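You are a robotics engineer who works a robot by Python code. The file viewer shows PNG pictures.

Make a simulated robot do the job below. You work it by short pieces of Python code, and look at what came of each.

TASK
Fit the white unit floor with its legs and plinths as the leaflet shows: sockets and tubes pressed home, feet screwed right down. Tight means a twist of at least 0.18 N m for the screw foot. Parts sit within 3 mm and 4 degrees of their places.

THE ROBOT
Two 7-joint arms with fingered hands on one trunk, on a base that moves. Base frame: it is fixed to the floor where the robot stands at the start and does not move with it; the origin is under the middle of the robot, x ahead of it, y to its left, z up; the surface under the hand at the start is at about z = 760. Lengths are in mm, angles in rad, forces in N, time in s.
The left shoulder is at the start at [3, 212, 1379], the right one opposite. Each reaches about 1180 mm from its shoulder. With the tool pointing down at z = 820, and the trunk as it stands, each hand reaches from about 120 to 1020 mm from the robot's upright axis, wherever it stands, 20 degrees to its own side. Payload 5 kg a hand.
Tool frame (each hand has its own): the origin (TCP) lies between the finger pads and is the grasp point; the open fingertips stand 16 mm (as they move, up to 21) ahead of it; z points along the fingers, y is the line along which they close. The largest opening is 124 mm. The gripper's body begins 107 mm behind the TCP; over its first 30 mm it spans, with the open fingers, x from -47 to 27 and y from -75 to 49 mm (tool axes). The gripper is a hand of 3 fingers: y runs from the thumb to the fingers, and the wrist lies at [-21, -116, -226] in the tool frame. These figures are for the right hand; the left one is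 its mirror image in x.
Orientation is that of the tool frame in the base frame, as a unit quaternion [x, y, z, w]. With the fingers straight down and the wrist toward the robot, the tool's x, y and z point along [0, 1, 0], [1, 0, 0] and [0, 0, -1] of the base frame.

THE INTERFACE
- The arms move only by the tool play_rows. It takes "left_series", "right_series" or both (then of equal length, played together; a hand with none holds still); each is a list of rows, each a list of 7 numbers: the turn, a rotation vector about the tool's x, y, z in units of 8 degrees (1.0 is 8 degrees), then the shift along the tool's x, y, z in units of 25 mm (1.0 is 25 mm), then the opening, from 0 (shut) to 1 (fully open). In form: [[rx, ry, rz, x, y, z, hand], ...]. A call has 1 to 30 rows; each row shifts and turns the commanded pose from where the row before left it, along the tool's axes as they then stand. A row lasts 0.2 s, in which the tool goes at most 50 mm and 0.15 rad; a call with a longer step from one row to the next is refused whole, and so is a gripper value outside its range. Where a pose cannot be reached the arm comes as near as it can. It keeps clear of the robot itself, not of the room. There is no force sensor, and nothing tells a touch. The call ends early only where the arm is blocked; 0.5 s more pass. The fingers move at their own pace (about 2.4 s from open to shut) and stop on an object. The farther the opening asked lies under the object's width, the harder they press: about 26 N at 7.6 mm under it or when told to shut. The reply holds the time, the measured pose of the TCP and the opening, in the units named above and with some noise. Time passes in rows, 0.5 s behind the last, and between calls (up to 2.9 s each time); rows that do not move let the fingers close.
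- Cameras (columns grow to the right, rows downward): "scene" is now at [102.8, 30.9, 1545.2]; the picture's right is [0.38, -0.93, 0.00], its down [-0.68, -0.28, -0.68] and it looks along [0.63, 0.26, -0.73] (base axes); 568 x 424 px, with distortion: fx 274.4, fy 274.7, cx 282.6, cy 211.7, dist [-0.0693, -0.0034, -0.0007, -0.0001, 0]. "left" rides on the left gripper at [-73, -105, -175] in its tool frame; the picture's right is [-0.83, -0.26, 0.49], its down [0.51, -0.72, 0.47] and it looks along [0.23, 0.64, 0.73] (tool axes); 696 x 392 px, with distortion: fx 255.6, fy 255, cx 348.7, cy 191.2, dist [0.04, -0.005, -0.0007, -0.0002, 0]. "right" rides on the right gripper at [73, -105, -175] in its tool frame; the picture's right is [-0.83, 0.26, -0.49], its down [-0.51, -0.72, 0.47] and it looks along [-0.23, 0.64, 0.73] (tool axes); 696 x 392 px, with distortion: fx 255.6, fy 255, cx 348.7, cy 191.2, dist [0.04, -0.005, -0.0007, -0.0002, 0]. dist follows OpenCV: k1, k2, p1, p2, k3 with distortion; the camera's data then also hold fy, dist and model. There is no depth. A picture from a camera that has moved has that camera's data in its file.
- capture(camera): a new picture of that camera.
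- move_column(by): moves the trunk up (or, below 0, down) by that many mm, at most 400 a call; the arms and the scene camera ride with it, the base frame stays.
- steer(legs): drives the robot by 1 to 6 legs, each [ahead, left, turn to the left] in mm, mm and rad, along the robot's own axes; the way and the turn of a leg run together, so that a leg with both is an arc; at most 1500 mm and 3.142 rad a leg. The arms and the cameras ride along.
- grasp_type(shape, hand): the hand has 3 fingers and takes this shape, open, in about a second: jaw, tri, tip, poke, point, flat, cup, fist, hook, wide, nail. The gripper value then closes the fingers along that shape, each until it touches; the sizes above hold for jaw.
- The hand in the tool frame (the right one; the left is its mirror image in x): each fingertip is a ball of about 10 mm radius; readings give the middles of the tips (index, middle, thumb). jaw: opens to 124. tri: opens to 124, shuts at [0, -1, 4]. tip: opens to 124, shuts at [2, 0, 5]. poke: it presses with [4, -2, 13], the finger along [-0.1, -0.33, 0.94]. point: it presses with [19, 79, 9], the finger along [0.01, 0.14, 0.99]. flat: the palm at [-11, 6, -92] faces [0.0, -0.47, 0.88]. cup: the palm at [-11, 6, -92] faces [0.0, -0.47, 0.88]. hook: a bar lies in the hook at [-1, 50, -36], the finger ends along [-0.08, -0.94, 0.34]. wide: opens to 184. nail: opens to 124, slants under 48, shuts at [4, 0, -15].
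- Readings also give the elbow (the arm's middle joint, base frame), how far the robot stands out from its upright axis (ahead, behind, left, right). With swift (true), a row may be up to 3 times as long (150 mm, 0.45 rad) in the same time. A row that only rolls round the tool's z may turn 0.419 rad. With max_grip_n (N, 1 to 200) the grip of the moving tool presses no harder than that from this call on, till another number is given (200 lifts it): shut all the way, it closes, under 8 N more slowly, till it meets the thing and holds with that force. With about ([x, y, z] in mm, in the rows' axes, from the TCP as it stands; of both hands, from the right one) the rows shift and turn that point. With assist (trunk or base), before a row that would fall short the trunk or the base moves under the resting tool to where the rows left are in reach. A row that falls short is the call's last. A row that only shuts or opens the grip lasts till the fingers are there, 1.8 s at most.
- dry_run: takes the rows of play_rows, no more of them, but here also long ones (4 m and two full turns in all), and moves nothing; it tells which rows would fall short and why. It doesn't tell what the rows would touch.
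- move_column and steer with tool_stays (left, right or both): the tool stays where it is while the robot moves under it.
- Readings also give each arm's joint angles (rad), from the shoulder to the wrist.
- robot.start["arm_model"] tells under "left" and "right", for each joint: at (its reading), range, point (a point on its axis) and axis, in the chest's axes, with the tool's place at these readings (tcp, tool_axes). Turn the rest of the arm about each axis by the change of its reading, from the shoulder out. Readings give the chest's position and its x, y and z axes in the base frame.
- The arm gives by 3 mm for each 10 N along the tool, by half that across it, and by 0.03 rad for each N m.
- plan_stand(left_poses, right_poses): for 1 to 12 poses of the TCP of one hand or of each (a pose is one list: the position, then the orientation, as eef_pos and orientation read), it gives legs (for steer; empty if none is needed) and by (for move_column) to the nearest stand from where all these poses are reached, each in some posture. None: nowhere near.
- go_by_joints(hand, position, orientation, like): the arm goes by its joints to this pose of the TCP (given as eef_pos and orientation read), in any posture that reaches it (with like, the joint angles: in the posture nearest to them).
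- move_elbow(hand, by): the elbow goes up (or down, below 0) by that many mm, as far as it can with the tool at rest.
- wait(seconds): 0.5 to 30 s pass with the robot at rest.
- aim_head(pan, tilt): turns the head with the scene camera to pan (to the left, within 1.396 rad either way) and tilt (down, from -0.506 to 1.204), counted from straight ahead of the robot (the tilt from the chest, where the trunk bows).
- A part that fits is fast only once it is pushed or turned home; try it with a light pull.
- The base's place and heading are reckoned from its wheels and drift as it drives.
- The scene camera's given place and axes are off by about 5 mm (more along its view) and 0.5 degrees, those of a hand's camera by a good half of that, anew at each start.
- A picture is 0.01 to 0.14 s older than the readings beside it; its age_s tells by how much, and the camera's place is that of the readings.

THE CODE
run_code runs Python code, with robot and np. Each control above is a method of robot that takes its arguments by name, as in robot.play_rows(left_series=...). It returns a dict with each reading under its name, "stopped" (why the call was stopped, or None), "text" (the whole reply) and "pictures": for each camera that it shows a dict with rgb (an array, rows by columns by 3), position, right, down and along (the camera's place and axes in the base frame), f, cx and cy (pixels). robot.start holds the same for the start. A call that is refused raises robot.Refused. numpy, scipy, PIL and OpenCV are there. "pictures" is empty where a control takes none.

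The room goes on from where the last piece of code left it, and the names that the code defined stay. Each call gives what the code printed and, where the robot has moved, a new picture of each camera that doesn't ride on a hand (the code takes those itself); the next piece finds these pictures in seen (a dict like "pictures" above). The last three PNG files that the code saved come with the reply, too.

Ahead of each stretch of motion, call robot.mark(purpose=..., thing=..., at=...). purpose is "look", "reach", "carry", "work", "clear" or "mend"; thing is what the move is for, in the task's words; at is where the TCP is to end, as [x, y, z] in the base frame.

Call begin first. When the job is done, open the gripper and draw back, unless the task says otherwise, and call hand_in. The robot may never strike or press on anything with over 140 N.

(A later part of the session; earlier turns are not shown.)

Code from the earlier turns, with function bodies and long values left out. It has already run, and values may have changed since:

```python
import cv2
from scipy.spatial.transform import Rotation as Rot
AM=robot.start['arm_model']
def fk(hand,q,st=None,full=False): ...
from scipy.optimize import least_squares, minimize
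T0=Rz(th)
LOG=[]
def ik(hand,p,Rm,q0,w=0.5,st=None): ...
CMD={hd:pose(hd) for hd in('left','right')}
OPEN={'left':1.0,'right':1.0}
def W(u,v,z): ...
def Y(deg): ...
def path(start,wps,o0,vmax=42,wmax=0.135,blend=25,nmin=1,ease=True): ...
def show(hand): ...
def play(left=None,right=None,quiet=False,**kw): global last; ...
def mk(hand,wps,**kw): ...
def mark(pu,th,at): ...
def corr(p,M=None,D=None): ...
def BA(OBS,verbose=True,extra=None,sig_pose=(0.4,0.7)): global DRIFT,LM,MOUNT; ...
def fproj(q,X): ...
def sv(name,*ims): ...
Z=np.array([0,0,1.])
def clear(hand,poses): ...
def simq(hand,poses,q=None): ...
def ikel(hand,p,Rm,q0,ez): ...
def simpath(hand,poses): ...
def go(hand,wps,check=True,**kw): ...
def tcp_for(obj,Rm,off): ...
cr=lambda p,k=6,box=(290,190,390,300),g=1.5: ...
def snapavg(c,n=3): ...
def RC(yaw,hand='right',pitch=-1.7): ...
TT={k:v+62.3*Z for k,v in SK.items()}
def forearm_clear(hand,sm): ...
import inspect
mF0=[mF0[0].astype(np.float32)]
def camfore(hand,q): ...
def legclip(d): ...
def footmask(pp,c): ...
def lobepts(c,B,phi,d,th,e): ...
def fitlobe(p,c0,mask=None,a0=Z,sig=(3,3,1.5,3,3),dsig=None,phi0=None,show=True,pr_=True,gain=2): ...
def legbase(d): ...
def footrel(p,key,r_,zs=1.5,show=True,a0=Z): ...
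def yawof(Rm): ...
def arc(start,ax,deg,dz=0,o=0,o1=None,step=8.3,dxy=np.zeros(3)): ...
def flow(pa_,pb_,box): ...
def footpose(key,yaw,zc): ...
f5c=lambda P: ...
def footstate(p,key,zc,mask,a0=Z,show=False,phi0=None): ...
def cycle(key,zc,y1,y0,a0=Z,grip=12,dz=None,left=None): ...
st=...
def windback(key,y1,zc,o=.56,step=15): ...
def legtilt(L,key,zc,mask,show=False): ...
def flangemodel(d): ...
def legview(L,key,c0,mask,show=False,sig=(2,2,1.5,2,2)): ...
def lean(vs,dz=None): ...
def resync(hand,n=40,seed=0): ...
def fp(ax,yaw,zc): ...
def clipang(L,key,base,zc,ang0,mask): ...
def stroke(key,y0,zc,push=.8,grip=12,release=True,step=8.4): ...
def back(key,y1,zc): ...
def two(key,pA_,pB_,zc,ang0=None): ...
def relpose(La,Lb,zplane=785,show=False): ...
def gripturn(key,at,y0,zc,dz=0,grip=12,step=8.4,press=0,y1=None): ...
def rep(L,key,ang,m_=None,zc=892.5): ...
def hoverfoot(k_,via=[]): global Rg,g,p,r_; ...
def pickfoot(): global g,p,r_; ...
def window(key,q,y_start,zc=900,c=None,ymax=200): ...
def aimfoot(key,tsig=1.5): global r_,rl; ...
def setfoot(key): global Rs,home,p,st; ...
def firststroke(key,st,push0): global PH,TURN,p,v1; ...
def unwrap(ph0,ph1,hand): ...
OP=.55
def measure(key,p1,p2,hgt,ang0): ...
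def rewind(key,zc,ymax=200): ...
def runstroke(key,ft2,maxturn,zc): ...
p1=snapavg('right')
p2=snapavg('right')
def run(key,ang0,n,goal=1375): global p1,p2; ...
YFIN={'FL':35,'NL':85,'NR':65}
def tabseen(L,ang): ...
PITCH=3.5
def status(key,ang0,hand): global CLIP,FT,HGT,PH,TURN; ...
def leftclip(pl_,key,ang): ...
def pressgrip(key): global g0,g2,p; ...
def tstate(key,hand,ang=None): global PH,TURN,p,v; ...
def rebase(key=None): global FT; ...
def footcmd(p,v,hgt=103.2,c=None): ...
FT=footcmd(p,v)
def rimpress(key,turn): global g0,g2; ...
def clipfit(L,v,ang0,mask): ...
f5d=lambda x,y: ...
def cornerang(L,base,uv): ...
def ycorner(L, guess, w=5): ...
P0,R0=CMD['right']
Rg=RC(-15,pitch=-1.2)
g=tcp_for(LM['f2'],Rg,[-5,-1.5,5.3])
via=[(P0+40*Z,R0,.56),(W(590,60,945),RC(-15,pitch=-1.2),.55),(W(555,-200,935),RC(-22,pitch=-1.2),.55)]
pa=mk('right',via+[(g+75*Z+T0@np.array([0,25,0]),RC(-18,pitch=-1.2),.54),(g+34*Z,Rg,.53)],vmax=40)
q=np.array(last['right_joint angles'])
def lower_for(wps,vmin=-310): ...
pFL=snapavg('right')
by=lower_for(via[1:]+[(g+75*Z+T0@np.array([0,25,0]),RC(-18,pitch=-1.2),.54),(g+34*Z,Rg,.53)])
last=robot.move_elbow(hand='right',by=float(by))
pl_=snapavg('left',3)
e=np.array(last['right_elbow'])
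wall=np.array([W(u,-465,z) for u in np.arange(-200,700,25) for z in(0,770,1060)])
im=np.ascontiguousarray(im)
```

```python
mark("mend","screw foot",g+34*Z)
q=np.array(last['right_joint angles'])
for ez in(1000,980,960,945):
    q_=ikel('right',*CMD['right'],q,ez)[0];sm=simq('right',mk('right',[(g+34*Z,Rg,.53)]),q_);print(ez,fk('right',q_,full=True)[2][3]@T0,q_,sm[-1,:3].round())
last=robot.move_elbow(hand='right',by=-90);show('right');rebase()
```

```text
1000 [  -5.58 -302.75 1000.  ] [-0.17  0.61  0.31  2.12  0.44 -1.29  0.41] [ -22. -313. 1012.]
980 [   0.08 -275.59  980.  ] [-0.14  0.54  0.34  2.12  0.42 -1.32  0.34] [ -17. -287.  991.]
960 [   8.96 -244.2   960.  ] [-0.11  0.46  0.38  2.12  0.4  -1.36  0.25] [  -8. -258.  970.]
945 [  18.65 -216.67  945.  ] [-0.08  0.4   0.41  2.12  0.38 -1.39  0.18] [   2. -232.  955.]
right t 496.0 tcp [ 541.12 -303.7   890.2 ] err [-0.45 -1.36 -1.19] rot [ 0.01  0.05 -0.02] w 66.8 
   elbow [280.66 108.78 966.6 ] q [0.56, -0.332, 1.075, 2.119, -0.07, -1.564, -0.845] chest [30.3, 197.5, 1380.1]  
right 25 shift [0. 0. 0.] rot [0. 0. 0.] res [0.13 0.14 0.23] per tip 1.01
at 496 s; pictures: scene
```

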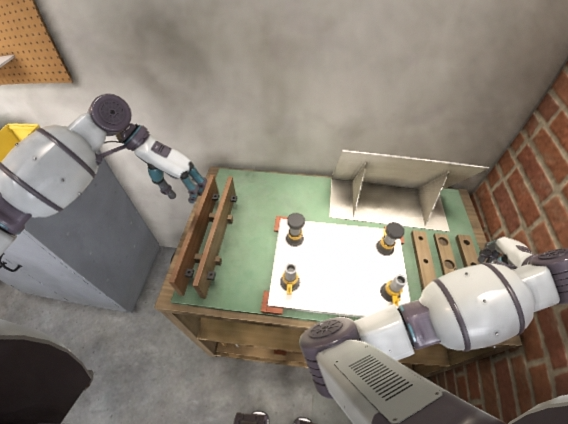

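```python
y1=85;Rm=RC(y1,pitch=-1.2);pm=tcp_for(TT['NL'],Rm,[31,14,44])
pa=mk('right',[(g+34*Z,Rg,.53),(g,Rg,.53)],vmax=30);sm0=simq('right',pa);print(sm0[-1],forearm_clear('right',sm0).min())
wps=[(g+34*Z,Rg,0),(g+105*Z+T0@np.array([0,60,0]),RC(-10,pitch=-1.2),0),(W(545,-120,940),RC(15,pitch=-1.2),0),(W(535,80,938),RC(55,pitch=-1.2),0),(pm,Rm,0)]
pb=path((g,Rg),wps,0,vmax=40);sm=simq('right',pb,sm0[-1,3:10]);fc=forearm_clear('right',sm)
for a_,r,f_ in zip(pb,sm,fc): print((a_[0]@T0).round(),round(yawof(a_[1])),r[:3].round(),r[3:10],round(r[10],1),camfore('right',r[3:10]),f_)
```

```text
[262.43  66.85 945.67   0.51  -0.25   1.15   1.93   0.08  -1.45  -0.94   0.  ] 119.0
[ 539. -350.  829.] -15 [268.  65. 948.] [ 0.52 -0.24  1.14  1.96  0.06 -1.49 -0.93] 0.0 (80, 72) 123.0
[ 539. -334.  862.] -14 [274.  72. 952.] [ 0.53 -0.25  1.11  2.03  0.04 -1.56 -0.92] 0.0 (84, 67) 130.0
[ 539. -309.  892.] -12 [278.  84. 957.] [ 0.54 -0.28  1.07  2.1   0.02 -1.63 -0.92] 0.0 (88, 62) 137.0
[ 539. -280.  915.] -8 [278.  98. 960.] [ 0.54 -0.31  1.03  2.16  0.01 -1.7  -0.94] 0.0 (91, 57) 144.0
[ 540. -242.  922.] -3 [269. 117. 962.] [ 0.52 -0.35  0.99  2.2   0.02 -1.74 -0.98] 0.0 (94, 52) 149.0
[ 542. -204.  928.] 3 [251. 129. 958.] [ 0.48 -0.37  0.91  2.24  0.05 -1.78 -0.99] 0.0 (96, 48) 155.0
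[ 543. -165.  933.] 8 [225. 132. 949.] [ 0.41 -0.37  0.8   2.26  0.09 -1.81 -0.96] 0.0 (96, 48) 163.0
[ 544. -127.  938.] 14 [205. 134. 943.] [ 0.36 -0.37  0.71  2.28  0.12 -1.84 -0.95] 0.0 (97, 46) 169.0
[543. -89. 940.] 21 [188. 136. 939.] [ 0.32 -0.37  0.62  2.29  0.16 -1.87 -0.97] 0.0 (99, 43) 172.0
[542. -51. 939.] 29 [174. 138. 936.] [ 0.28 -0.37  0.54  2.29  0.19 -1.9  -1.  ] 0.0 (100, 39) 174.0
[540. -14. 939.] 36 [163. 141. 934.] [ 0.25 -0.37  0.46  2.29  0.22 -1.93 -1.03] 0.0 (102, 34) 176.0
[538.  24. 939.] 44 [154. 143. 933.] [ 0.23 -0.37  0.38  2.28  0.24 -1.96 -1.06] 0.0 (103, 30) 179.0
[536.  61. 938.] 51 [147. 140. 931.] [ 0.21 -0.36  0.29  2.26  0.27 -1.98 -1.08] 0.0 (104, 27) 181.0
[534.  95. 936.] 59 [140. 111. 921.] [ 0.19 -0.29  0.18  2.23  0.36 -1.98 -1.04] 0.0 (103, 30) 177.0
[533. 125. 932.] 66 [140.  88. 915.] [ 0.19 -0.23  0.08  2.19  0.43 -1.98 -1.03] 0.0 (103, 30) 171.0
[531. 154. 928.] 74 [146.  70. 912.] [ 0.2  -0.19 -0.    2.15  0.49 -1.98 -1.03] 0.0 (103, 30) 167.0
[530. 184. 924.] 81 [157.  57. 911.] [ 0.23 -0.15 -0.08  2.1   0.55 -1.98 -1.04] 0.0 (104, 28) 166.0
[529. 199. 922.] 85 [163.  52. 912.] [ 0.24 -0.14 -0.12  2.07  0.58 -1.98 -1.05] 0.0 (104, 27) 166.0
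at 496 s; pictures: none, as the robot has not moved
```

```python
def swivel(hand,step=.05,n=60):
    q=np.array(last[hand+'_joint angles']);P,R=CMD[hand];rg=np.array(AM[hand]['range']);out=[]
    def J(q):
        a,b=fk(hand,q);M=[]
        for j in range(7):
            e=np.zeros(7);e[j]=1e-4;a2,b2=fk(hand,q+e);M.append(np.r_[(a2-a),200*Rot.from_matrix(b2@b.T).as_rotvec()]/1e-4)
        return np.array(M).T
    for sg in(1,-1):
        qq=q.copy();d0=None;rows=[]
        for i in range(n):
            d=np.linalg.svd(J(qq))[2][-1];d=d*np.sign(d@d0) if d0 is not None else d*np.sign(d[1])*sg;d0=d
            qq,e=ik(hand,P,R,qq+d*step,w=.3)
            if (qq<rg[:,0]+.035).any() or (qq>rg[:,1]-.035).any(): break
            rows.append(np.r_[fk(hand,qq,full=True)[2][3]@T0,qq])
        out.append(np.array(rows))
    return out
o=swivel('right')
for r in o[1]: print('in',r[:3].round(),r[3:])
for r in o[0][::4]: print('out',r[:3].round(),r[3:])
```

```text
in [292. 114. 972.] [ 0.59 -0.34  1.1   2.12 -0.08 -1.56 -0.87]
in [301. 119. 979.] [ 0.61 -0.36  1.13  2.12 -0.1  -1.56 -0.9 ]
out [274. 102. 960.] [ 0.53 -0.32  1.05  2.12 -0.05 -1.57 -0.82]
out [238.  76. 937.] [ 0.44 -0.26  0.95  2.12  0.   -1.57 -0.7 ]
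out [201.  45. 920.] [ 0.35 -0.19  0.86  2.12  0.06 -1.57 -0.58]
out [164.   9. 908.] [ 0.26 -0.11  0.77  2.12  0.12 -1.56 -0.45]
out [129. -31. 901.] [ 0.18 -0.02  0.69  2.12  0.18 -1.54 -0.33]
out [ 96. -75. 902.] [ 0.11  0.07  0.61  2.12  0.23 -1.51 -0.2 ]
out [  66. -121.  909.] [ 0.04  0.18  0.54  2.12  0.28 -1.48 -0.07]
out [  40. -169.  923.] [-0.02  0.28  0.48  2.12  0.33 -1.44  0.05]
out [  19. -217.  944.] [-0.08  0.4   0.42  2.12  0.38 -1.39  0.18]
out [   3. -265.  972.] [-0.13  0.51  0.36  2.12  0.42 -1.34  0.31]
out [  -7. -310. 1005.] [-0.18  0.63  0.3   2.12  0.45 -1.28  0.43]
out [ -10. -353. 1043.] [-0.22  0.75  0.25  2.12  0.47 -1.22  0.56]
out [  -7. -391. 1086.] [-0.26  0.88  0.2   2.12  0.49 -1.16  0.69]
out [   1. -424. 1131.] [-0.3   1.    0.15  2.12  0.5  -1.09  0.82]
out [  16. -451. 1178.] [-0.33  1.12  0.1   2.12  0.5  -1.03  0.95]
at 496 s; pictures: none, as the robot has not moved
```

```python
last=robot.move_elbow(hand='right',by=38);show('right');rebase()
sm=simq('right',mk('right',[(g+34*Z,Rg,.53),(g,Rg,.53)],vmax=30));print(sm[:,:3].round())
```

```text
right t 497.1 tcp [ 541.13 -303.6   889.8 ] err [-0.44 -1.26 -1.59] rot [ 0.01  0.05 -0.02] w 66.8 
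   elbow [ 331.72  132.52 1005.3 ] q [0.702, -0.391, 1.222, 2.117, -0.143, -1.545, -1.002] chest [27.7, 198.1, 1381.7]  
right 25 shift [0. 0. 0.] rot [0. 0. 0.] res [0.13 0.14 0.23] per tip 1.01
[[ 329.  125. 1002.]
 [ 325.  107.  993.]
 [ 321.   92.  986.]
 [ 315.   87.  981.]
 [ 311.   88.  978.]]
at 497 s; pictures: scene
```

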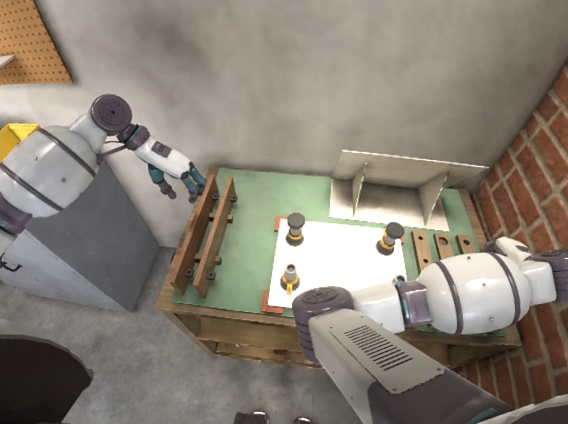

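```python
def jsim(hand,q0,q1,n=12,o=.5):
    for t in np.linspace(0,1,n):
        q=q0+(q1-q0)*t;a,b,pts,_=fk(hand,q,full=True)
        print((a@T0).round(),'tilt %.0f yaw %.0f'%(np.degrees(np.arccos(-b[2,2])),yawof(b)),'el',(pts[3]@T0).round(),'wr',(pts[5]@T0).round(),camfore(hand,q),clear(hand,[(a,b,o)])[0])
q=np.array(last['right_joint angles'])
pa=mk('right',[(g+34*Z,Rg,.53),(g,Rg,.53)],vmax=30)+path((g,Rg),[(g+34*Z,Rg,0),(g+125*Z+T0@np.array([0,10,0]),Rg,0)],0)
sm=simq('right',pa)
for a_,r in zip(pa,sm): print((a_[0]@T0).round(),r[:3].round(),r[3:10],round(r[10],1),camfore('right',r[3:10]))
qs=sm[-1,3:10]
Rm=RC(85,pitch=-1.2);pm=tcp_for(TT['NL'],Rm,[31,14,44])
qe,e=ikel('right',pm+30*Z,Rm,np.array([.43,.49,-.72,2.13,.9,-1.38,-.43]),985);print(qe,e)
jsim('right',qs,qe)
print('in place');q1,e=ikel('right',g+80*Z,Rg,np.array([-.13,.51,.36,2.12,.42,-1.34,.31]),975);jsim('right',q,q1)
```

```text
[ 541. -311.  882.] [ 329.  125. 1002.] [ 0.69 -0.37  1.23  2.09 -0.12 -1.54 -1.02] 0.0 (85, 65)
[ 540. -329.  864.] [325. 107. 993.] [ 0.68 -0.33  1.25  2.04 -0.08 -1.53 -1.04] 0.0 (86, 65)
[ 539. -344.  845.] [321.  92. 986.] [ 0.67 -0.3   1.27  1.99 -0.04 -1.51 -1.07] 0.0 (86, 65)
[ 539. -350.  822.] [315.  87. 981.] [ 0.65 -0.29  1.28  1.94 -0.01 -1.47 -1.08] 0.0 (84, 67)
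[ 539. -350.  810.] [311.  88. 978.] [ 0.64 -0.29  1.29  1.92  0.   -1.45 -1.09] 0.0 (82, 69)
[ 539. -350.  825.] [316.  87. 981.] [ 0.65 -0.29  1.28  1.95 -0.01 -1.48 -1.08] 0.0 (84, 67)
[ 539. -348.  857.] [325.  86. 987.] [ 0.67 -0.29  1.26  2.   -0.04 -1.54 -1.07] 0.0 (87, 63)
[ 539. -345.  888.] [335.  85. 993.] [ 0.7  -0.28  1.24  2.05 -0.07 -1.6  -1.06] 0.0 (90, 59)
[ 539. -342.  919.] [ 345.   82. 1000.] [ 0.72 -0.28  1.22  2.09 -0.1  -1.66 -1.04] 0.0 (93, 55)
[ 539. -340.  935.] [ 351.   81. 1003.] [ 0.73 -0.27  1.2   2.11 -0.12 -1.69 -1.04] 0.0 (94, 53)
[ 0.5   0.46 -0.6   2.1   1.05 -1.51 -0.54] 3.9399758827611873e-13
[ 539. -340.  935.] tilt 1 yaw -15 el [ 351.   81. 1003.] wr [ 417. -329. 1158.] (94, 53) 195.0
[ 600. -345. 1005.] tilt 11 yaw -9 el [350.  52. 996.] wr [ 450. -324. 1209.] (92, 56) 133.0
[ 655. -326. 1071.] tilt 19 yaw -0 el [348.  23. 991.] wr [ 481. -306. 1255.] (90, 59) 98.0
[ 700. -286. 1125.] tilt 26 yaw 10 el [344.  -5. 986.] wr [ 509. -278. 1293.] (88, 62) 102.0
[ 734. -228. 1164.] tilt 30 yaw 21 el [338. -32. 982.] wr [ 534. -240. 1321.] (85, 65) 129.0
[ 754. -157. 1183.] tilt 33 yaw 32 el [332. -59. 980.] wr [ 555. -195. 1337.] (83, 68) 138.0
[ 759.  -80. 1182.] tilt 33 yaw 43 el [323. -85. 978.] wr [ 571. -146. 1340.] (81, 71) 134.0
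[ 748.   -3. 1161.] tilt 30 yaw 53 el [ 314. -111.  977.] wr [ 581.  -94. 1330.] (78, 74) 121.0
[ 719.   68. 1122.] tilt 26 yaw 62 el [ 303. -136.  977.] wr [ 584.  -44. 1307.] (75, 77) 96.0
[ 672.  128. 1071.] tilt 19 yaw 70 el [ 290. -162.  978.] wr [ 578.    3. 1272.] (73, 79) 108.0
[ 608.  172. 1012.] tilt 11 yaw 78 el [ 277. -187.  981.] wr [ 564.   44. 1227.] (70, 82) 184.0
[529. 199. 952.] tilt 1 yaw 85 el [ 262. -212.  985.] wr [ 540.   77. 1175.] (67, 84) 217.0
in place
[ 541. -302.  892.] tilt 1 yaw -19 el [ 330.  134. 1006.] wr [ 421. -285. 1116.] (85, 65) 198.0
[ 539. -342.  906.] tilt 4 yaw -22 el [308.  97. 980.] wr [ 414. -308. 1125.] (80, 72) 203.0
[ 540. -374.  922.] tilt 7 yaw -23 el [283.  60. 957.] wr [ 408. -327. 1134.] (74, 78) 210.0
[ 542. -398.  937.] tilt 10 yaw -24 el [254.  21. 938.] wr [ 405. -341. 1143.] (68, 83) 217.0
[ 546. -415.  949.] tilt 12 yaw -24 el [223. -17. 925.] wr [ 404. -352. 1151.] (60, 89) 221.0
[ 551. -423.  959.] tilt 13 yaw -24 el [190. -55. 916.] wr [ 405. -359. 1157.] (52, 94) 220.0
[ 557. -424.  963.] tilt 13 yaw -23 el [156. -92. 913.] wr [ 408. -362. 1159.] (44, 98) 215.0
[ 561. -418.  961.] tilt 13 yaw -21 el [ 122. -129.  916.] wr [ 411. -362. 1158.] (35, 102) 208.0
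[ 563. -407.  952.] tilt 12 yaw -19 el [  89. -165.  923.] wr [ 415. -359. 1153.] (26, 104) 200.0
[ 561. -391.  937.] tilt 9 yaw -18 el [  57. -201.  936.] wr [ 417. -354. 1144.] (16, 106) 195.0
[ 553. -371.  916.] tilt 6 yaw -16 el [  28. -234.  953.] wr [ 418. -347. 1130.] (6, 107) 195.0
[ 539. -350.  890.] tilt 1 yaw -15 el [   2. -267.  975.] wr [ 417. -339. 1113.] (-4, 107) 205.0
at 497 s; pictures: none, as the robot has not moved
```

```python
def sw(q):
    a,b,pts,_=fk('right',np.array(q),full=True);s,e,w=pts[1],pts[3],pts[5];d=(w-s)/np.linalg.norm(w-s);dn=-Z+d*d[2];dn/=np.linalg.norm(dn);v_=e-s
    return np.degrees(np.arctan2(np.cross(dn,v_)@d,dn@v_))
mv=[([0.459,0.831,-0.44,1.803,1.312,-1.22,-0.73],[0.414,0.754,-0.337,1.799,1.258,-1.306,-0.754]),([0.684,0.337,-0.923,1.984,0.101,-1.723,1.061],[0.457,0.108,-0.635,1.984,-0.152,-1.716,0.714]),([-0.237,0.805,0.225,2.117,0.482,-1.196,0.613],[0.56,-0.332,1.075,2.119,-0.07,-1.564,-0.845]),([0.56,-0.332,1.075,2.119,-0.07,-1.564,-0.845],[0.702,-0.391,1.222,2.117,-0.143,-1.545,-1.002])]
for a,b in mv: d=np.array(b)-a;print(round(sw(a),1),round(sw(b),1),round(sw(b)-sw(a),2),'norm',np.linalg.norm(d).round(3),'max',np.abs(d).max().round(3))
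o=swivel('right',step=.02,n=140)[0]
for tz in(901,925,-925,-960):
    ib=o[:,2].argmin();seg=o[:ib+1] if tz>0 else o[ib:];r=seg[np.abs(seg[:,2]-abs(tz)).argmin()]
    sm0=simq('right',mk('right',[(g+34*Z,Rg,.53),(g,Rg,.53)],vmax=30),r[3:]);sm=simq('right',pb,sm0[-1,3:10])
    print(tz,r[:3].round(),'at pick',sm0[-1,:3].round(),'q2 min %.2f q6 min %.2f'%(sm[:,4].min(),sm[:,8].min()),'end',sm[-1,:3].round(),camfore('right',sm[-1,3:10]),round(sw(sm[-1,3:10])))
```

```text
-57.9 -51.7 6.24 norm 0.172 max 0.103
-40.3 -17.6 22.71 norm 0.609 max 0.347
-59.0 36.9 95.86 norm 2.284 max 1.458
36.9 46.8 9.95 norm 0.275 max 0.157
Traceback (most recent call last):
  File "code190", line 8, in <module>
    ib=o[:,2].argmin();seg=o[:ib+1] if tz>0 else o[ib:];r=seg[np.abs(seg[:,2]-abs(tz)).argmin()]
       ~^^^^^
IndexError: too many indices for array: array is 1-dimensional, but 2 were indexed
at 497 s; pictures: none, as the robot has not moved
```

```python
exec(inspect.getsource(swivel).replace("rg[:,0]+.035","rg[:,0]+.02"))
o=swivel('right',step=.02,n=140)[0]
for tz in(901,925,-925,-960):
    ib=o[:,2].argmin();seg=o[:ib+1] if tz>0 else o[ib:];r=seg[np.abs(seg[:,2]-abs(tz)).argmin()]
    sm0=simq('right',mk('right',[(g+34*Z,Rg,.53),(g,Rg,.53)],vmax=30),r[3:]);sm=simq('right',pb,sm0[-1,3:10])
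    print(tz,r[:3].round(),'at pick',sm0[-1,:3].round(),'q2 min %.2f q6 min %.2f'%(sm[:,4].min(),sm[:,8].min()),'end',sm[-1,:3].round(),camfore('right',sm[-1,3:10]),round(sw(sm[-1,3:10])))
    if tz==901:
        for a_,r in zip(pb,sm): print('   ',(a_[0]@T0).round(),round(yawof(a_[1])),r[:3].round(),r[3:10],camfore('right',r[3:10]))
```

```text
901 [112. -51. 903.] at pick [ 89. -71. 903.] q2 min 0.00 q6 min -1.88 end [174. -12. 911.] (99, 41) -2
    [ 539. -350.  829.] -15 [ 93. -75. 904.] [ 0.11  0.07  0.71  1.95  0.32 -1.38 -0.39] (43, 98)
    [ 539. -334.  862.] -14 [ 98. -77. 904.] [ 0.12  0.08  0.69  2.02  0.32 -1.45 -0.37] (46, 97)
    [ 539. -309.  892.] -12 [102. -75. 904.] [ 0.13  0.07  0.66  2.1   0.32 -1.53 -0.35] (49, 96)
    [ 539. -280.  915.] -8 [105. -72. 904.] [ 0.13  0.07  0.63  2.16  0.33 -1.59 -0.35] (52, 94)
    [ 540. -242.  922.] -3 [101. -65. 903.] [ 0.12  0.06  0.58  2.19  0.35 -1.62 -0.38] (56, 92)
    [ 542. -204.  928.] 3 [ 98. -59. 902.] [ 0.11  0.05  0.52  2.23  0.38 -1.65 -0.41] (60, 90)
    [ 543. -165.  933.] 8 [ 98. -53. 902.] [ 0.11  0.04  0.46  2.25  0.39 -1.67 -0.43] (63, 87)
    [ 544. -127.  938.] 14 [ 99. -47. 901.] [ 0.11  0.03  0.4   2.27  0.41 -1.7  -0.46] (66, 85)
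    [543. -89. 940.] 21 [ 98. -44. 901.] [ 0.11  0.03  0.34  2.28  0.44 -1.72 -0.5 ] (70, 82)
    [542. -51. 939.] 29 [ 99. -42. 901.] [ 0.11  0.03  0.27  2.29  0.48 -1.74 -0.55] (74, 78)
    [540. -14. 939.] 36 [102. -39. 901.] [ 0.11  0.03  0.2   2.28  0.51 -1.76 -0.59] (78, 74)
    [538.  24. 939.] 44 [109. -36. 902.] [ 0.13  0.03  0.13  2.27  0.54 -1.78 -0.64] (82, 70)
    [536.  61. 938.] 51 [118. -31. 902.] [ 0.15  0.02  0.06  2.25  0.57 -1.8  -0.68] (85, 65)
    [534.  95. 936.] 59 [128. -28. 903.] [ 0.17  0.02 -0.01  2.22  0.6  -1.82 -0.73] (89, 61)
    [533. 125. 932.] 66 [139. -25. 905.] [ 0.19  0.02 -0.07  2.18  0.63 -1.84 -0.78] (92, 56)
    [531. 154. 928.] 74 [152. -21. 907.] [ 0.22  0.02 -0.13  2.14  0.66 -1.85 -0.84] (95, 50)
    [530. 184. 924.] 81 [166. -15. 909.] [ 0.25  0.01 -0.19  2.09  0.69 -1.87 -0.9 ] (98, 44)
    [529. 199. 922.] 85 [174. -12. 911.] [ 0.26  0.   -0.22  2.07  0.71 -1.88 -0.93] (99, 41)
925 [208.  53. 925.] at pick [186.  20. 915.] q2 min -0.33 q6 min -1.98 end [162.  55. 914.] (104, 26) 8
-925 [  40. -167.  924.] at pick [  18. -176.  929.] q2 min 0.26 q6 min -1.67 end [ 208. -128.  934.] (84, 67) -21
-960 [   9. -244.  961.] at pick [ -11. -247.  966.] q2 min 0.39 q6 min -1.54 end [ 233. -184.  960.] (73, 79) -31
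at 497 s; pictures: none, as the robot has not moved
```

```python
last=robot.move_elbow(hand='right',by=-43);show('right');print(sw(last['right_joint angles']))
```

```text
right t 500.4 tcp [ 541.56 -303.34  890.4 ] err [-0.01 -1.01 -0.99] rot [-0.05  0.15 -0.02] w 66.7 
   elbow [   8.6  -250.99  962.7 ] q [-0.112, 0.476, 0.375, 2.119, 0.403, -1.356, 0.267] chest [29.6, 198.4, 1379.7]  
-35.59658471950282
at 500 s; pictures: scene
```

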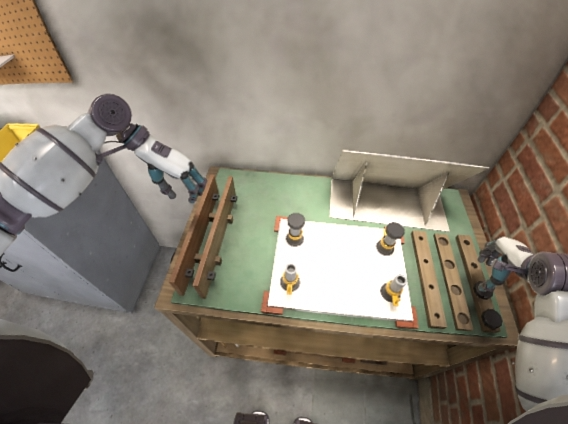

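```python
rebase()
mark("reach","screw foot",g)
go('right',[(g+34*Z,Rg,.53)],vmax=28)
p=snapavg('right');r_=fitlobe(p,LM['f2'],mF0,sig=(3,3,.3,.2,.2));sv('a.png',cr(p,4,(240,180,400,330),1.3),r_['im'])
```

```text
right 25 shift [0. 0. 0.] rot [0. 0. 0.] res [0.13 0.14 0.23] per tip 1.01
sim: elbow v -262.0 -251.0 z 964.0 973.0 end elbow [  -9. -262.  973.] q [-0.16  0.51  0.41  1.98  0.51 -1.19  0.13] err 0.0 stand 200.0
right t 502.4 tcp [ 540.32 -349.98  843.7 ] err [ 1.69 -0.05 -0.03] rot [-0.09 -0.09 -0.11] w 66.7 
   elbow [ -10.57 -261.69  972.5 ] q [-0.157, 0.506, 0.41, 1.979, 0.503, -1.187, 0.136] chest [29.5, 197.9, 1379.7]  
view 213 c [ 536.39 -354.54  804.36] tilt [-0.07  0.05] +- [0.11 0.1  0.24 0.16 0.15] n 157 171 | tool [-5.   -2.72 39.14] [-0.07  1.2 ] phase world 16.1 tool 1.2
at 502 s; pictures: scene, a.png
```

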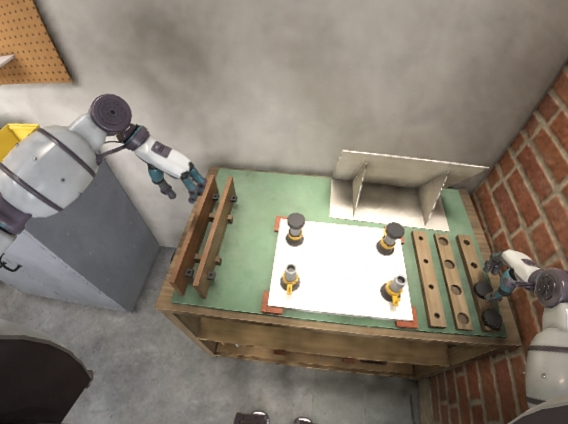

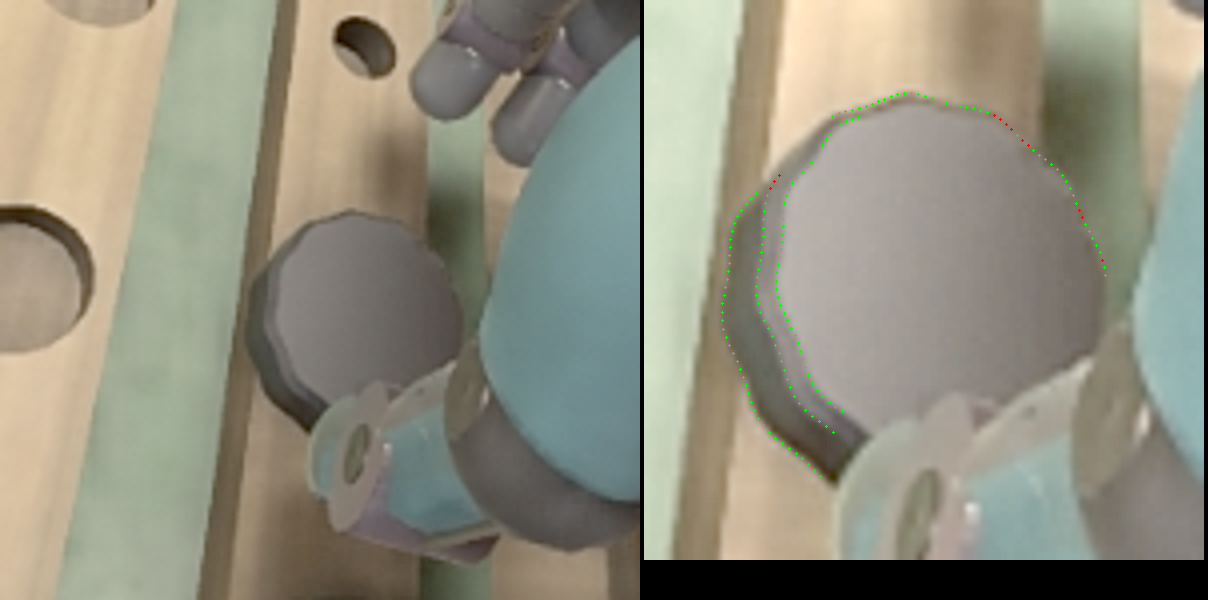

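```python
g=g-1.0*Z;pickfoot();print(last['right_fingertips'])
y1=84;Rm=RC(y1,pitch=-1.2);pm=tcp_for(TT['NL'],Rm,[31,14,44])
wps=[(g+105*Z+T0@np.array([0,60,0]),RC(-10,pitch=-1.2),0),(W(550,-120,940),RC(10,pitch=-1.2),0),(W(540,80,938),RC(50,pitch=-1.2),0),(pm,Rm,0)]
pa=mk('right',[(g+34*Z,Rg,0)],vmax=14,ease=False);pa+=path(pa[-1][:2],wps,0,vmax=38);sm=simpath('right',pa);print(len(pa),forearm_clear('right',sm).min(),camfore('right',sm[-1,3:10]))
assert sm[:,1].min()>-320 and camfore('right',sm[-1,3:10])[1]>75
mark("carry","screw foot",TT['NL']+25*Z)
PLOG=[(np.array(last['right_joint angles']),pa)];play(right=pa);PLOG[-1]+=(np.array(last['right_joint angles']),)
p=snapavg('right');aimfoot('NL');sv('b.png',cr(p,5,(220,180,400,330),1.3))
print(window('NL',np.array(last['right_joint angles']),50))
```

```text
correction [-0.04 -0.51 33.84] [ 538.13 -349.84  808.72]
right t 505.1 tcp [ 537.03 -349.72  807.7 ] err [-1.1   0.12 -1.02] rot [ 0.04  0.14 -0.11] w 44.0 
   elbow [ -12.24 -252.05  967.5 ] q [-0.164, 0.482, 0.387, 1.927, 0.485, -1.124, 0.119] chest [29.1, 198.2, 1379.6]  
[[8.4, 28.3, 5.1], [-16.4, 30.0, 4.9], [0.1, -36.5, 3.5]]
sim: elbow v -276.0 -189.0 z 959.0 978.0 end elbow [ 234. -189.  960.] q [ 0.42  0.4  -0.54  2.08  0.98 -1.53 -0.6 ] err 0.0 stand 177.0
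21 123.0 (71, 80)
right t 509.9 tcp [530.38 197.48 922.  ] err [ 1.81 -0.94  0.4 ] rot [-0.27  0.14  0.04] w 42.4 
   elbow [ 240.47 -194.15  963.7 ] q [0.44, 0.419, -0.565, 2.072, 0.991, -1.517, -0.588] chest [29.1, 196.6, 1380.4]  
view 214 c [533.91 196.96 916.61] tilt [0.84 0.2 ] +- [0.25 0.44 0.8  0.37 0.4 ] n 101 102 | tool [-6.31 -1.03  4.87] [-0.58  1.31] phase world 24.8 tool 0.7 
view 214 c [498.77 216.5  877.97] d [-0.53  0.    0.07  0.11  0.  ] +- [0.08 0.15 0.26 0.08 0.08] n [46, 33, 25, 47, 11, 42] med 0.1
[(89.0, array([ 219., -179.,  950.]), 'cam'), (-64.0, array([ 62., 165., 935.]), 'q6')]
at 510 s; pictures: scene, a.png, b.png
```

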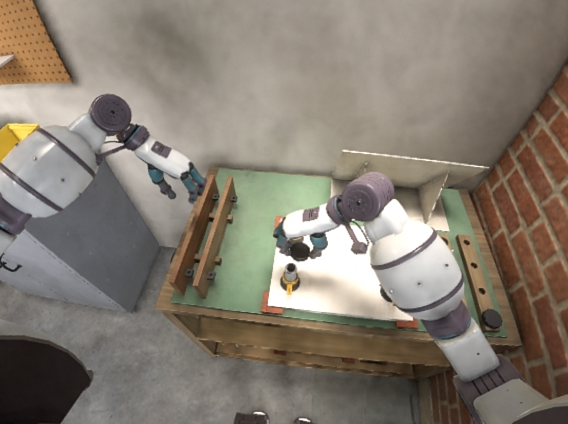

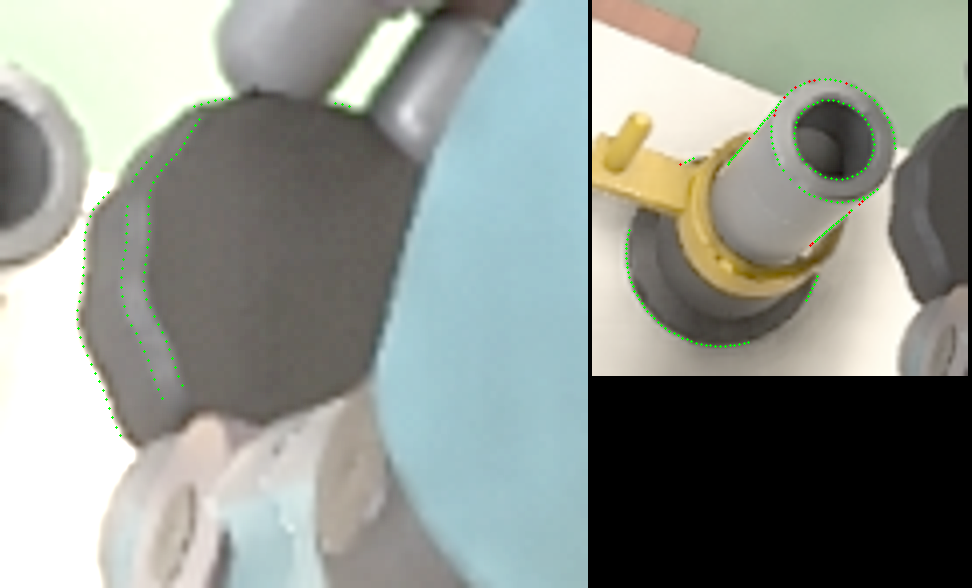

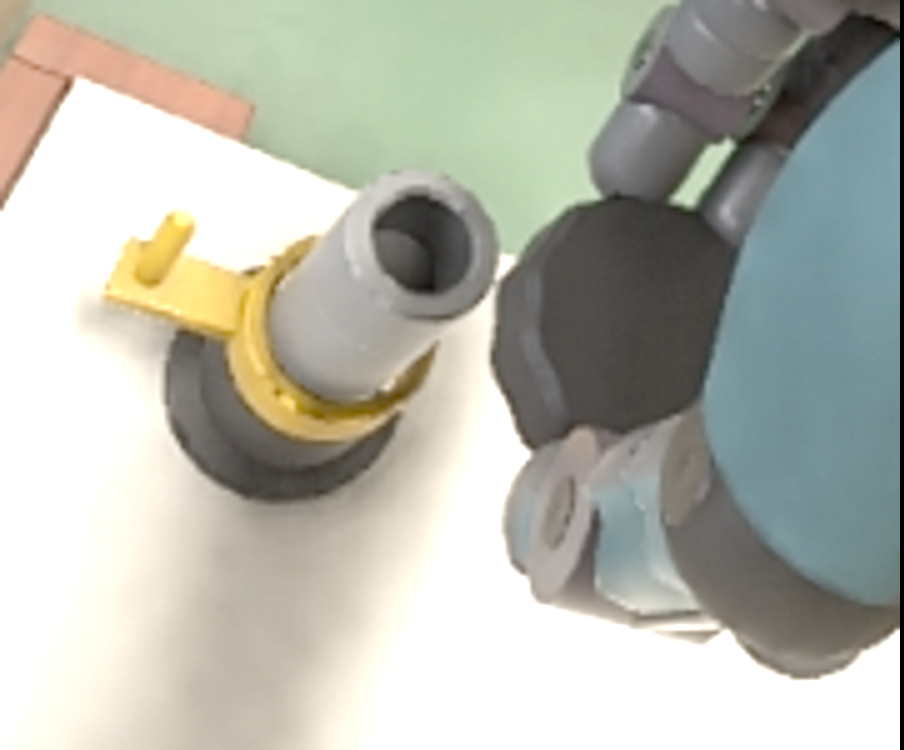

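```python
AXIS=W(68,196.5,0)[:2];RMIN=268
def ik2(hand,p,Rm,q0,w=1.0):
    rg=np.array(AM[hand]['range'])
    def f(q):
        a,b,pts,_=fk(hand,q,full=True);return np.r_[a-p,200*Rot.from_matrix(Rm.T@b).as_rotvec(),w*(q-q0),.2*max(0,RMIN-np.linalg.norm(pts[3][:2]-AXIS))]
    o=least_squares(f,np.clip(q0,rg[:,0]+.011,rg[:,1]-.011),bounds=(rg[:,0]+.01,rg[:,1]-.01));return o.x,np.linalg.norm(o.fun[:6])
def simq(hand,poses,q=None):
    q=np.array(last[hand+'_joint angles']) if q is None else q;out=[]
    for p_,Rm,o in poses:
        q,e=ik2(hand,p_,Rm,q);out.append(np.r_[fk(hand,q,full=True)[2][3]@T0,q,e])
    return np.array(out)
L0,L1=LOG[176],LOG[177]
t1=arc(L0['cmd'],TT['FL'],yawof(L1['cmd'][1])-yawof(L0['cmd'][1]))
g2_=tcp_for(LM['f2'],Rg,[-5,-1.5,5.3])
t2=path((W(652.3,222.2,934.8),Y(-6.4)),via[1:]+[(g2_+75*Z+T0@np.array([0,25,0]),RC(-18,pitch=-1.2),.54),(g2_+34*Z,Rg,.53)],.56,vmax=40)
for RMIN in(0,250,268,290,310,330):
    a=simq('right',t1,np.array(L0['st']['right_joint angles']))[-1];b=simq('right',t2,np.array([0.457,0.108,-0.635,1.984,-0.152,-1.716,0.714]))
    i=np.argmin([np.linalg.norm(x[0]@T0-[541,-303,890]) for x in t2]);print(RMIN,a[:3].round(),a[8].round(3),'|',b[i,:3].round(),b[-1,:3].round(),np.linalg.norm(b[:,:2]-[68,196.5],axis=1).min().round())
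print('actual',np.array(L1['st']['right_elbow'])@T0,L1['st']['right_joint angles'][5],'| [-11 -368 1060]')
RMIN=268
```

```text
0 [222.  64. 930.] -1.875 | [ -14. -324. 1017.] [ -24. -331. 1025.] 315.0
250 [250.  25. 935.] -1.94 | [ -14. -324. 1017.] [ -24. -331. 1025.] 315.0
268 [261.  10. 938.] -1.962 | [ -14. -324. 1017.] [ -24. -331. 1025.] 315.0
290 [275.  -7. 944.] -1.987 | [ -14. -324. 1017.] [ -24. -331. 1025.] 315.0
310 [284. -19. 948.] -1.997 | [ -14. -324. 1017.] [ -24. -331. 1025.] 315.0
330 [289. -29. 951.] -1.997 | [ -15. -343. 1034.] [ -26. -348. 1042.] 330.0
actual [265.16  14.1  939.1 ] -1.957 | [-11 -368 1060]
at 510 s; pictures: none, as the robot has not moved
```

```python
seen_=set()
for L in LOG:
    for hd in('right','left'):
        e=np.array(L['st'][hd+'_elbow'])@T0;d=e[:2]-[68,196.5];k=(hd,round(np.linalg.norm(d)/8),round(np.degrees(np.arctan2(abs(d[1]),d[0]))/6))
        if np.linalg.norm(d)<380 and k not in seen_ and L['id']>19: seen_.add(k);print(L['id'],hd,e.round(),'r %.0f bearing %.0f'%(np.linalg.norm(d),np.degrees(np.arctan2(abs(d[1]),d[0]))),L['st'][hd+'_joint angles'][:4])
print(fk('right',np.array(last['right_joint angles']),full=True)[2]@T0)
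```

```text
31 right [ 105. -181.  929.] r 380 bearing 84 [0.108, 0.36, -0.124, 1.946]
36 right [ 193. -108.  923.] r 329 bearing 68 [0.318, 0.223, -0.506, 1.911]
39 right [ 189. -104.  924.] r 324 bearing 68 [0.309, 0.225, -0.616, 1.874]
41 right [  90. -169.  922.] r 366 bearing 87 [0.096, 0.356, -0.586, 2.201]
42 right [  78. -144.  915.] r 341 bearing 88 [0.066, 0.307, -0.66, 2.145]
43 right [  75. -141.  914.] r 337 bearing 89 [0.072, 0.305, -0.658, 2.152]
53 right [ 242. -125.  942.] r 365 bearing 62 [0.438, 0.269, -0.67, 1.953]
54 right [ 238. -121.  940.] r 360 bearing 62 [0.422, 0.271, -0.675, 1.932]
66 right [ 133. -154.  921.] r 357 bearing 79 [0.201, 0.339, -0.712, 2.255]
80 right [359. -45. 994.] r 378 bearing 40 [0.707, 0.11, -0.737, 1.288]
85 right [ 223. -148.  946.] r 378 bearing 66 [0.38, 0.298, -0.361, 1.906]
86 right [ 206. -142.  939.] r 365 bearing 68 [0.34, 0.293, -0.372, 1.834]
87 right [ 201. -149.  936.] r 370 bearing 69 [0.333, 0.304, -0.375, 1.84]
114 left [331. 465. 985.] r 376 bearing 46 [0.667, 0.187, -1.004, 1.878]
115 left [320. 434. 969.] r 347 bearing 43 [0.634, 0.119, -1.066, 1.848]
116 left [305. 435. 960.] r 336 bearing 45 [0.595, 0.131, -1.087, 1.778]
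118 left [342. 427. 986.] r 358 bearing 40 [0.684, 0.108, -1.051, 1.89]
133 right [222. -83. 929.] r 319 bearing 61 [0.37, 0.157, -0.229, 1.925]
140 right [221. -93. 930.] r 328 bearing 62 [0.374, 0.178, -0.244, 1.911]
141 right [224. -98. 930.] r 333 bearing 62 [0.379, 0.192, -0.257, 1.908]
142 right [ 225. -107.  937.] r 342 bearing 63 [0.377, 0.206, -0.269, 1.909]
145 right [ 223. -110.  933.] r 344 bearing 63 [0.374, 0.216, -0.276, 1.915]
148 right [ 224. -115.  936.] r 348 bearing 63 [0.375, 0.227, -0.284, 1.911]
155 right [ 206. -110.  929.] r 336 bearing 66 [0.337, 0.211, -0.246, 1.946]
170 right [ 199. -135.  931.] r 356 bearing 68 [0.318, 0.267, -0.264, 1.974]
171 right [ 194. -136.  930.] r 356 bearing 69 [0.319, 0.265, -0.26, 1.976]
177 right [265.  14. 939.] r 269 bearing 43 [0.475, -0.017, -0.688, 1.813]
179 right [265.  18. 941.] r 266 bearing 42 [0.475, -0.021, -0.688, 1.813]
181 right [274. -36. 944.] r 310 bearing 48 [0.497, 0.086, -0.737, 1.869]
183 right [277. -47. 948.] r 321 bearing 49 [0.51, 0.115, -0.756, 1.883]
185 right [279. -55. 948.] r 328 bearing 50 [0.518, 0.127, -0.77, 1.881]
187 right [286. -60. 955.] r 336 bearing 50 [0.529, 0.141, -0.785, 1.881]
189 right [291. -73. 953.] r 350 bearing 50 [0.545, 0.171, -0.808, 1.894]
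191 right [293. -80. 957.] r 356 bearing 51 [0.553, 0.18, -0.822, 1.89]
195 right [305. -80. 964.] r 364 bearing 49 [0.583, 0.182, -0.855, 1.869]
[[  70.34   64.37 1377.94]
 [  70.57  -19.33 1377.93]
 [ 111.74  -77.57 1253.39]
 [ 238.97 -195.92  964.84]
 [ 351.25 -111.67 1004.56]
 [ 538.72   76.33 1144.94]
 [ 542.15  109.99 1101.54]]
at 510 s; pictures: none, as the robot has not moved
```

```python
EL=[232.,340.]
def ik2(hand,p,Rm,q0,w=1.0):
    rg=np.array(AM[hand]['range'])
    def f(q):
        a,b,pts,_=fk(hand,q,full=True);d=(pts[3]@T0)[:2]-[68,196.5]
        return np.r_[a-p,200*Rot.from_matrix(Rm.T@b).as_rotvec(),w*(q-q0),60*max(0,1-np.linalg.norm(d/EL))]
    o=least_squares(f,np.clip(q0,rg[:,0]+.011,rg[:,1]-.011),bounds=(rg[:,0]+.01,rg[:,1]-.01));return o.x,np.linalg.norm(o.fun[:6])
for EL in([232.,340.],[230.,360.],[225.,380.]):
    a=simq('right',t1,np.array(L0['st']['right_joint angles']))[-1];b=simq('right',t2,np.array([0.457,0.108,-0.635,1.984,-0.152,-1.716,0.714]))
    print(EL,a[:3].round(),a[8].round(3),'|',b[i,:3].round(),b[-1,:3].round(),window('NL',np.array(last['right_joint angles']),50))
EL=[232.,345.]
```

```text
[232.0, 340.0] [262.   9. 939.] -1.964 | [ -14. -324. 1017.] [ -24. -331. 1025.] [(89.0, array([ 219., -179.,  950.]), 'cam'), (-19.0, array([184., -98., 918.]), 'q6')]
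[230.0, 360.0] [263.   7. 939.] -1.968 | [ -14. -324. 1017.] [ -24. -331. 1025.] [(89.0, array([ 224., -187.,  955.]), 'cam'), (-16.0, array([ 189., -110.,  922.]), 'q6')]
[225.0, 380.0] [263.   7. 939.] -1.967 | [ -14. -324. 1017.] [ -24. -331. 1025.] [(92.0, array([ 236., -198.,  965.]), 'cam'), (-16.0, array([ 196., -116.,  925.]), 'q6')]
at 510 s; pictures: none, as the robot has not moved
```

```python
for ez in(960,990,1020,1060,1100,1150):
    q_,e=ikel('right',*fp(TT['NL'],84,905),np.array(last['right_joint angles']),ez);print(ez,round(e,1),window('NL',q_,84))
setfoot('NL')
```

```text
960 0.0 [(93.0, array([ 240., -200.,  967.]), 'cam'), (-18.0, array([ 185., -102.,  919.]), 'q6')]
990 0.0 [(99.0, array([ 277., -234., 1002.]), 'cam'), (-18.0, array([ 185., -102.,  919.]), 'q6')]
1020 0.0 [(108.0, array([ 315., -252., 1037.]), 'cam'), (-18.0, array([ 185., -102.,  919.]), 'q6')]
1060 0.0 [(114.0, array([ 350., -268., 1077.]), 'cam'), (-18.0, array([ 189., -106.,  921.]), 'q6')]
1100 0.0 [(120.0, array([ 381., -275., 1117.]), 'cam'), (-12.0, array([ 236., -155.,  949.]), 'q6')]
1150 0.0 [(132.0, array([ 423., -266., 1165.]), 'cam'), (-12.0, array([ 287., -185.,  983.]), 'q6')]
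right t 511.6 tcp [493.36 217.89 909.7 ] err [-0.03 -0.07  1.78] rot [-0.44  0.19  0.04] w 42.4 
   elbow [ 219.41 -193.58  956.4 ] q [0.387, 0.415, -0.609, 2.133, 0.925, -1.492, -0.55] chest [29.0, 197.7, 1380.6]  
n 101 rel [  0.07   0.03 117.25] at height 116.3: [  0.56   0.56 116.3 ] tilt [-0.    0.51] ct [-6.31 -1.35  4.81] phase 23.848352300835803
at 512 s; pictures: scene, a.png
```

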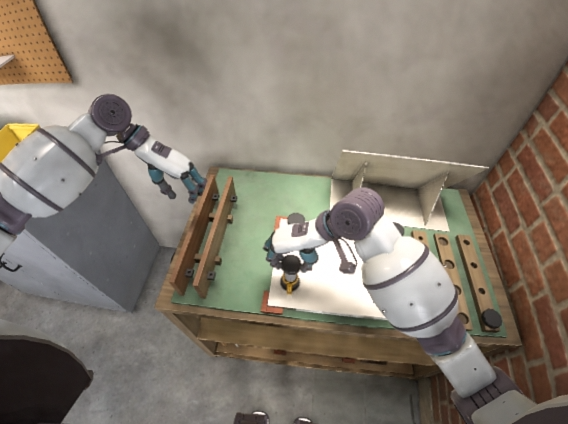

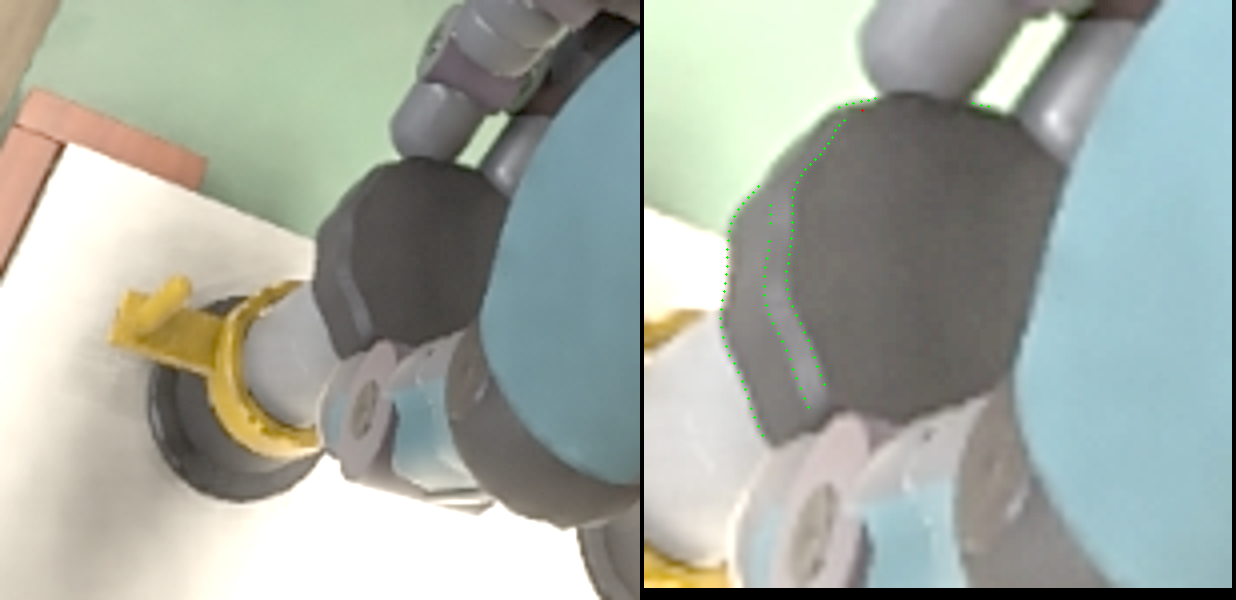

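```python
exec(inspect.getsource(firststroke).replace("R0@st['ct']","R0@(st['ct']-BIAS)").replace("arc((P0,R0),axc,y0-y1,0,step=8.4,dxy=dxy)","arc((P0,R0),axc,y0-y1,0,step=8.4,dxy=dxy-extra*Z)").replace("def firststroke(key,st,push0)","def firststroke(key,st,push0,extra=0)"))
Q6=-1.90
firststroke('NL',st,3.5,1.2);print(last['right_joint angles'])
```

```text
right t 514.5 tcp [502.44 220.02 909.5 ] err [ 0.28 -0.11  2.78] rot [ 0.06 -0.13  0.17] w 42.2 
   elbow [112.33 -43.86 902.1 ] q [0.15, 0.096, -0.73, 2.241, -0.463, -1.773, 0.78] chest [28.8, 198.1, 1381.1]  
right t 515.1 tcp [502.86 220.18 909.9 ] err [ 0.69  0.05 -2.37] rot [-0.1  -0.1   0.17] w 42.0 
   elbow [113.13 -38.32 902.6 ] q [0.154, 0.094, -0.731, 2.243, -0.466, -1.778, 0.775] chest [29.7, 198.0, 1380.2]  
n 105 rel [ -0.29  -0.16 116.38] at 115.4: [  0.21  -0.73 115.4 ] ct [-7.17 -1.37  3.96] phase 18.4
n 107 rel [  0.06  -0.53 115.68] at 115.4: [  0.2   -0.69 115.4 ] ct [-7.07 -1.37  4.52] phase 18.6
216 217 turn [-0.18  0.08  0.05] shift [ 0.   -0.23  0.83] sd [0.01 0.04] n 128 med 0.15
raised aim by 5.556838371703719 foot px [-0.27  0.29]
turned 95.28249315031455 of 97.01091033904605
[0.154, 0.094, -0.731, 2.243, -0.466, -1.778, 0.775]
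at 515 s; pictures: scene, a.png
```

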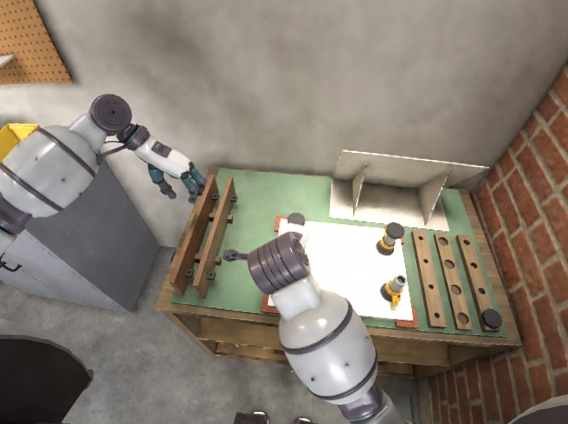

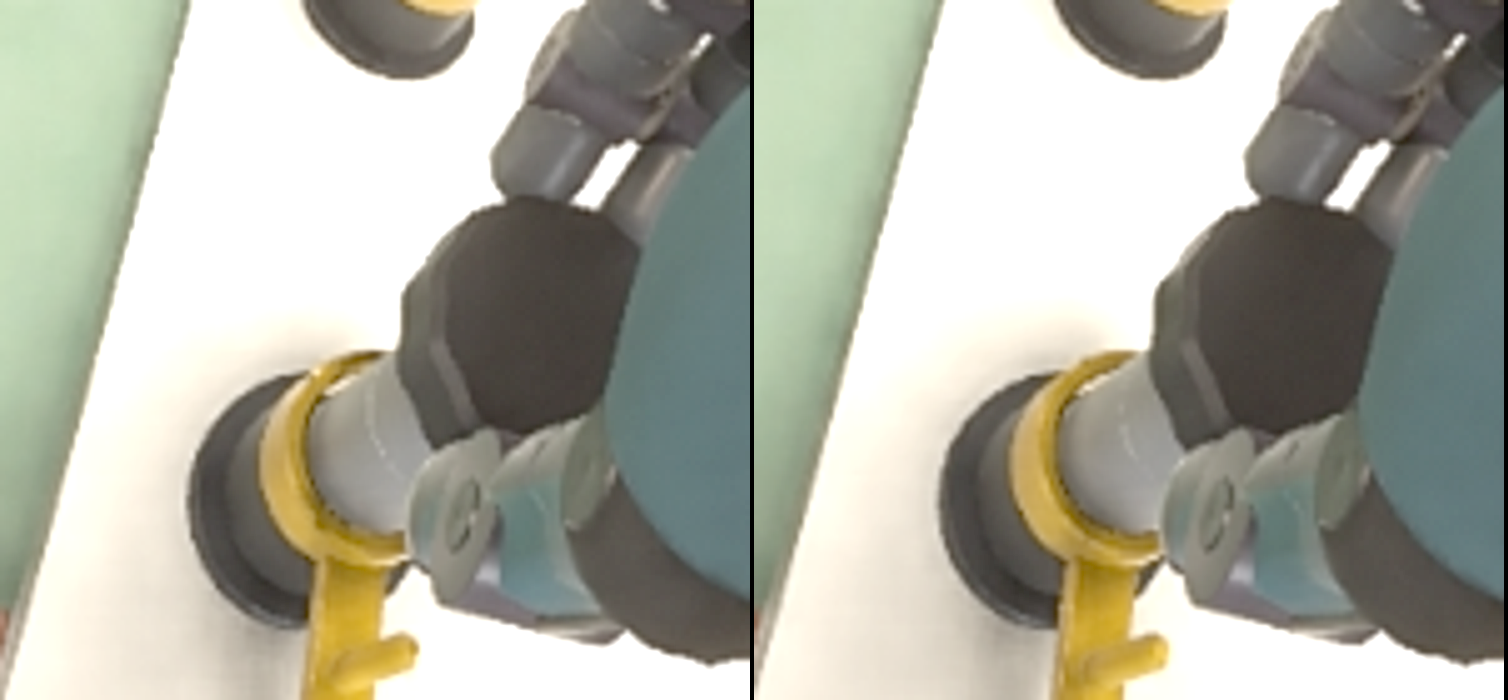

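```python
exec(inspect.getsource(ik2).replace("np.linalg.norm(d/EL)","np.linalg.norm(d/EL,4)"));EL=[226.,230.]
def tabseen(L,ang): return abs((ang-yawof(L['cmd'][1])-110+180)%360-180)<88
def run(key,ang0,n,goal=1415,width=125):
    global p1,p2
    for i in range(n):
        left_=goal-TURN
        if left_<30: break
        k=np.ceil((left_-20)/width);hand=runstroke(key,FT,left_/k+1.5,FT[2]+.2);p1=snapavg('right')
        if goal-TURN-hand<28: rewind(key,FT[2]-hand/360*PITCH+7.3,ymax=YFIN[key])
        else: rewind(key,FT[2]-hand/360*PITCH+.2)
        p2=snapavg('right')
        if not status(key,ang0,hand): print('CHECK');break
    sv('a.png',cr(p1,5,(240,190,390,340),1.3),cr(p2,5,(240,190,390,340),1.3))
P0,R0=CMD['right'];play(right=[(P0-2.4*Z,R0,0),(P0-2.4*Z,R0,OP)],quiet=True);p1=snapavg('right')
rewind('NL',905.5);p2=snapavg('right');CLIP=-179.5;YFIN['NL']=70
if status('NL',-179.2,0): run('NL',-179.2,2,width=135)
```

```text
t 519 turn 95 (-0.6 of 0.0) lean [ 0.3  -0.13] h 116.3 pred 116.3 n [149, 148] ph 18.9 19.1 clip [-176.3 -178.7] ft [498.5 214.8 906.4] [498.6 215.3 904.9] q6 -1.777 yaw -13 98 el v -235
t 527 turn 216 (121.7 of 123.0) lean [0.13 0.12] h 114.8 pred 115.1 n [142, 151] ph 17.0 17.4 clip [-179.4] ft [498.2 214.4 903.9] [497.8 214.4 904.1] q6 -1.871 yaw -25 98 el v -239
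t 535 turn 339 (122.2 of 123.0) lean [-0.15  0.38] h 114.0 pred 114.0 n [151, 151] ph 14.7 15.2 clip [-179.9] ft [498.  214.9 902.9] [498.  214.9 902.5] q6 -1.869 yaw -25 98 el v -248
at 535 s; pictures: scene, a.png
```

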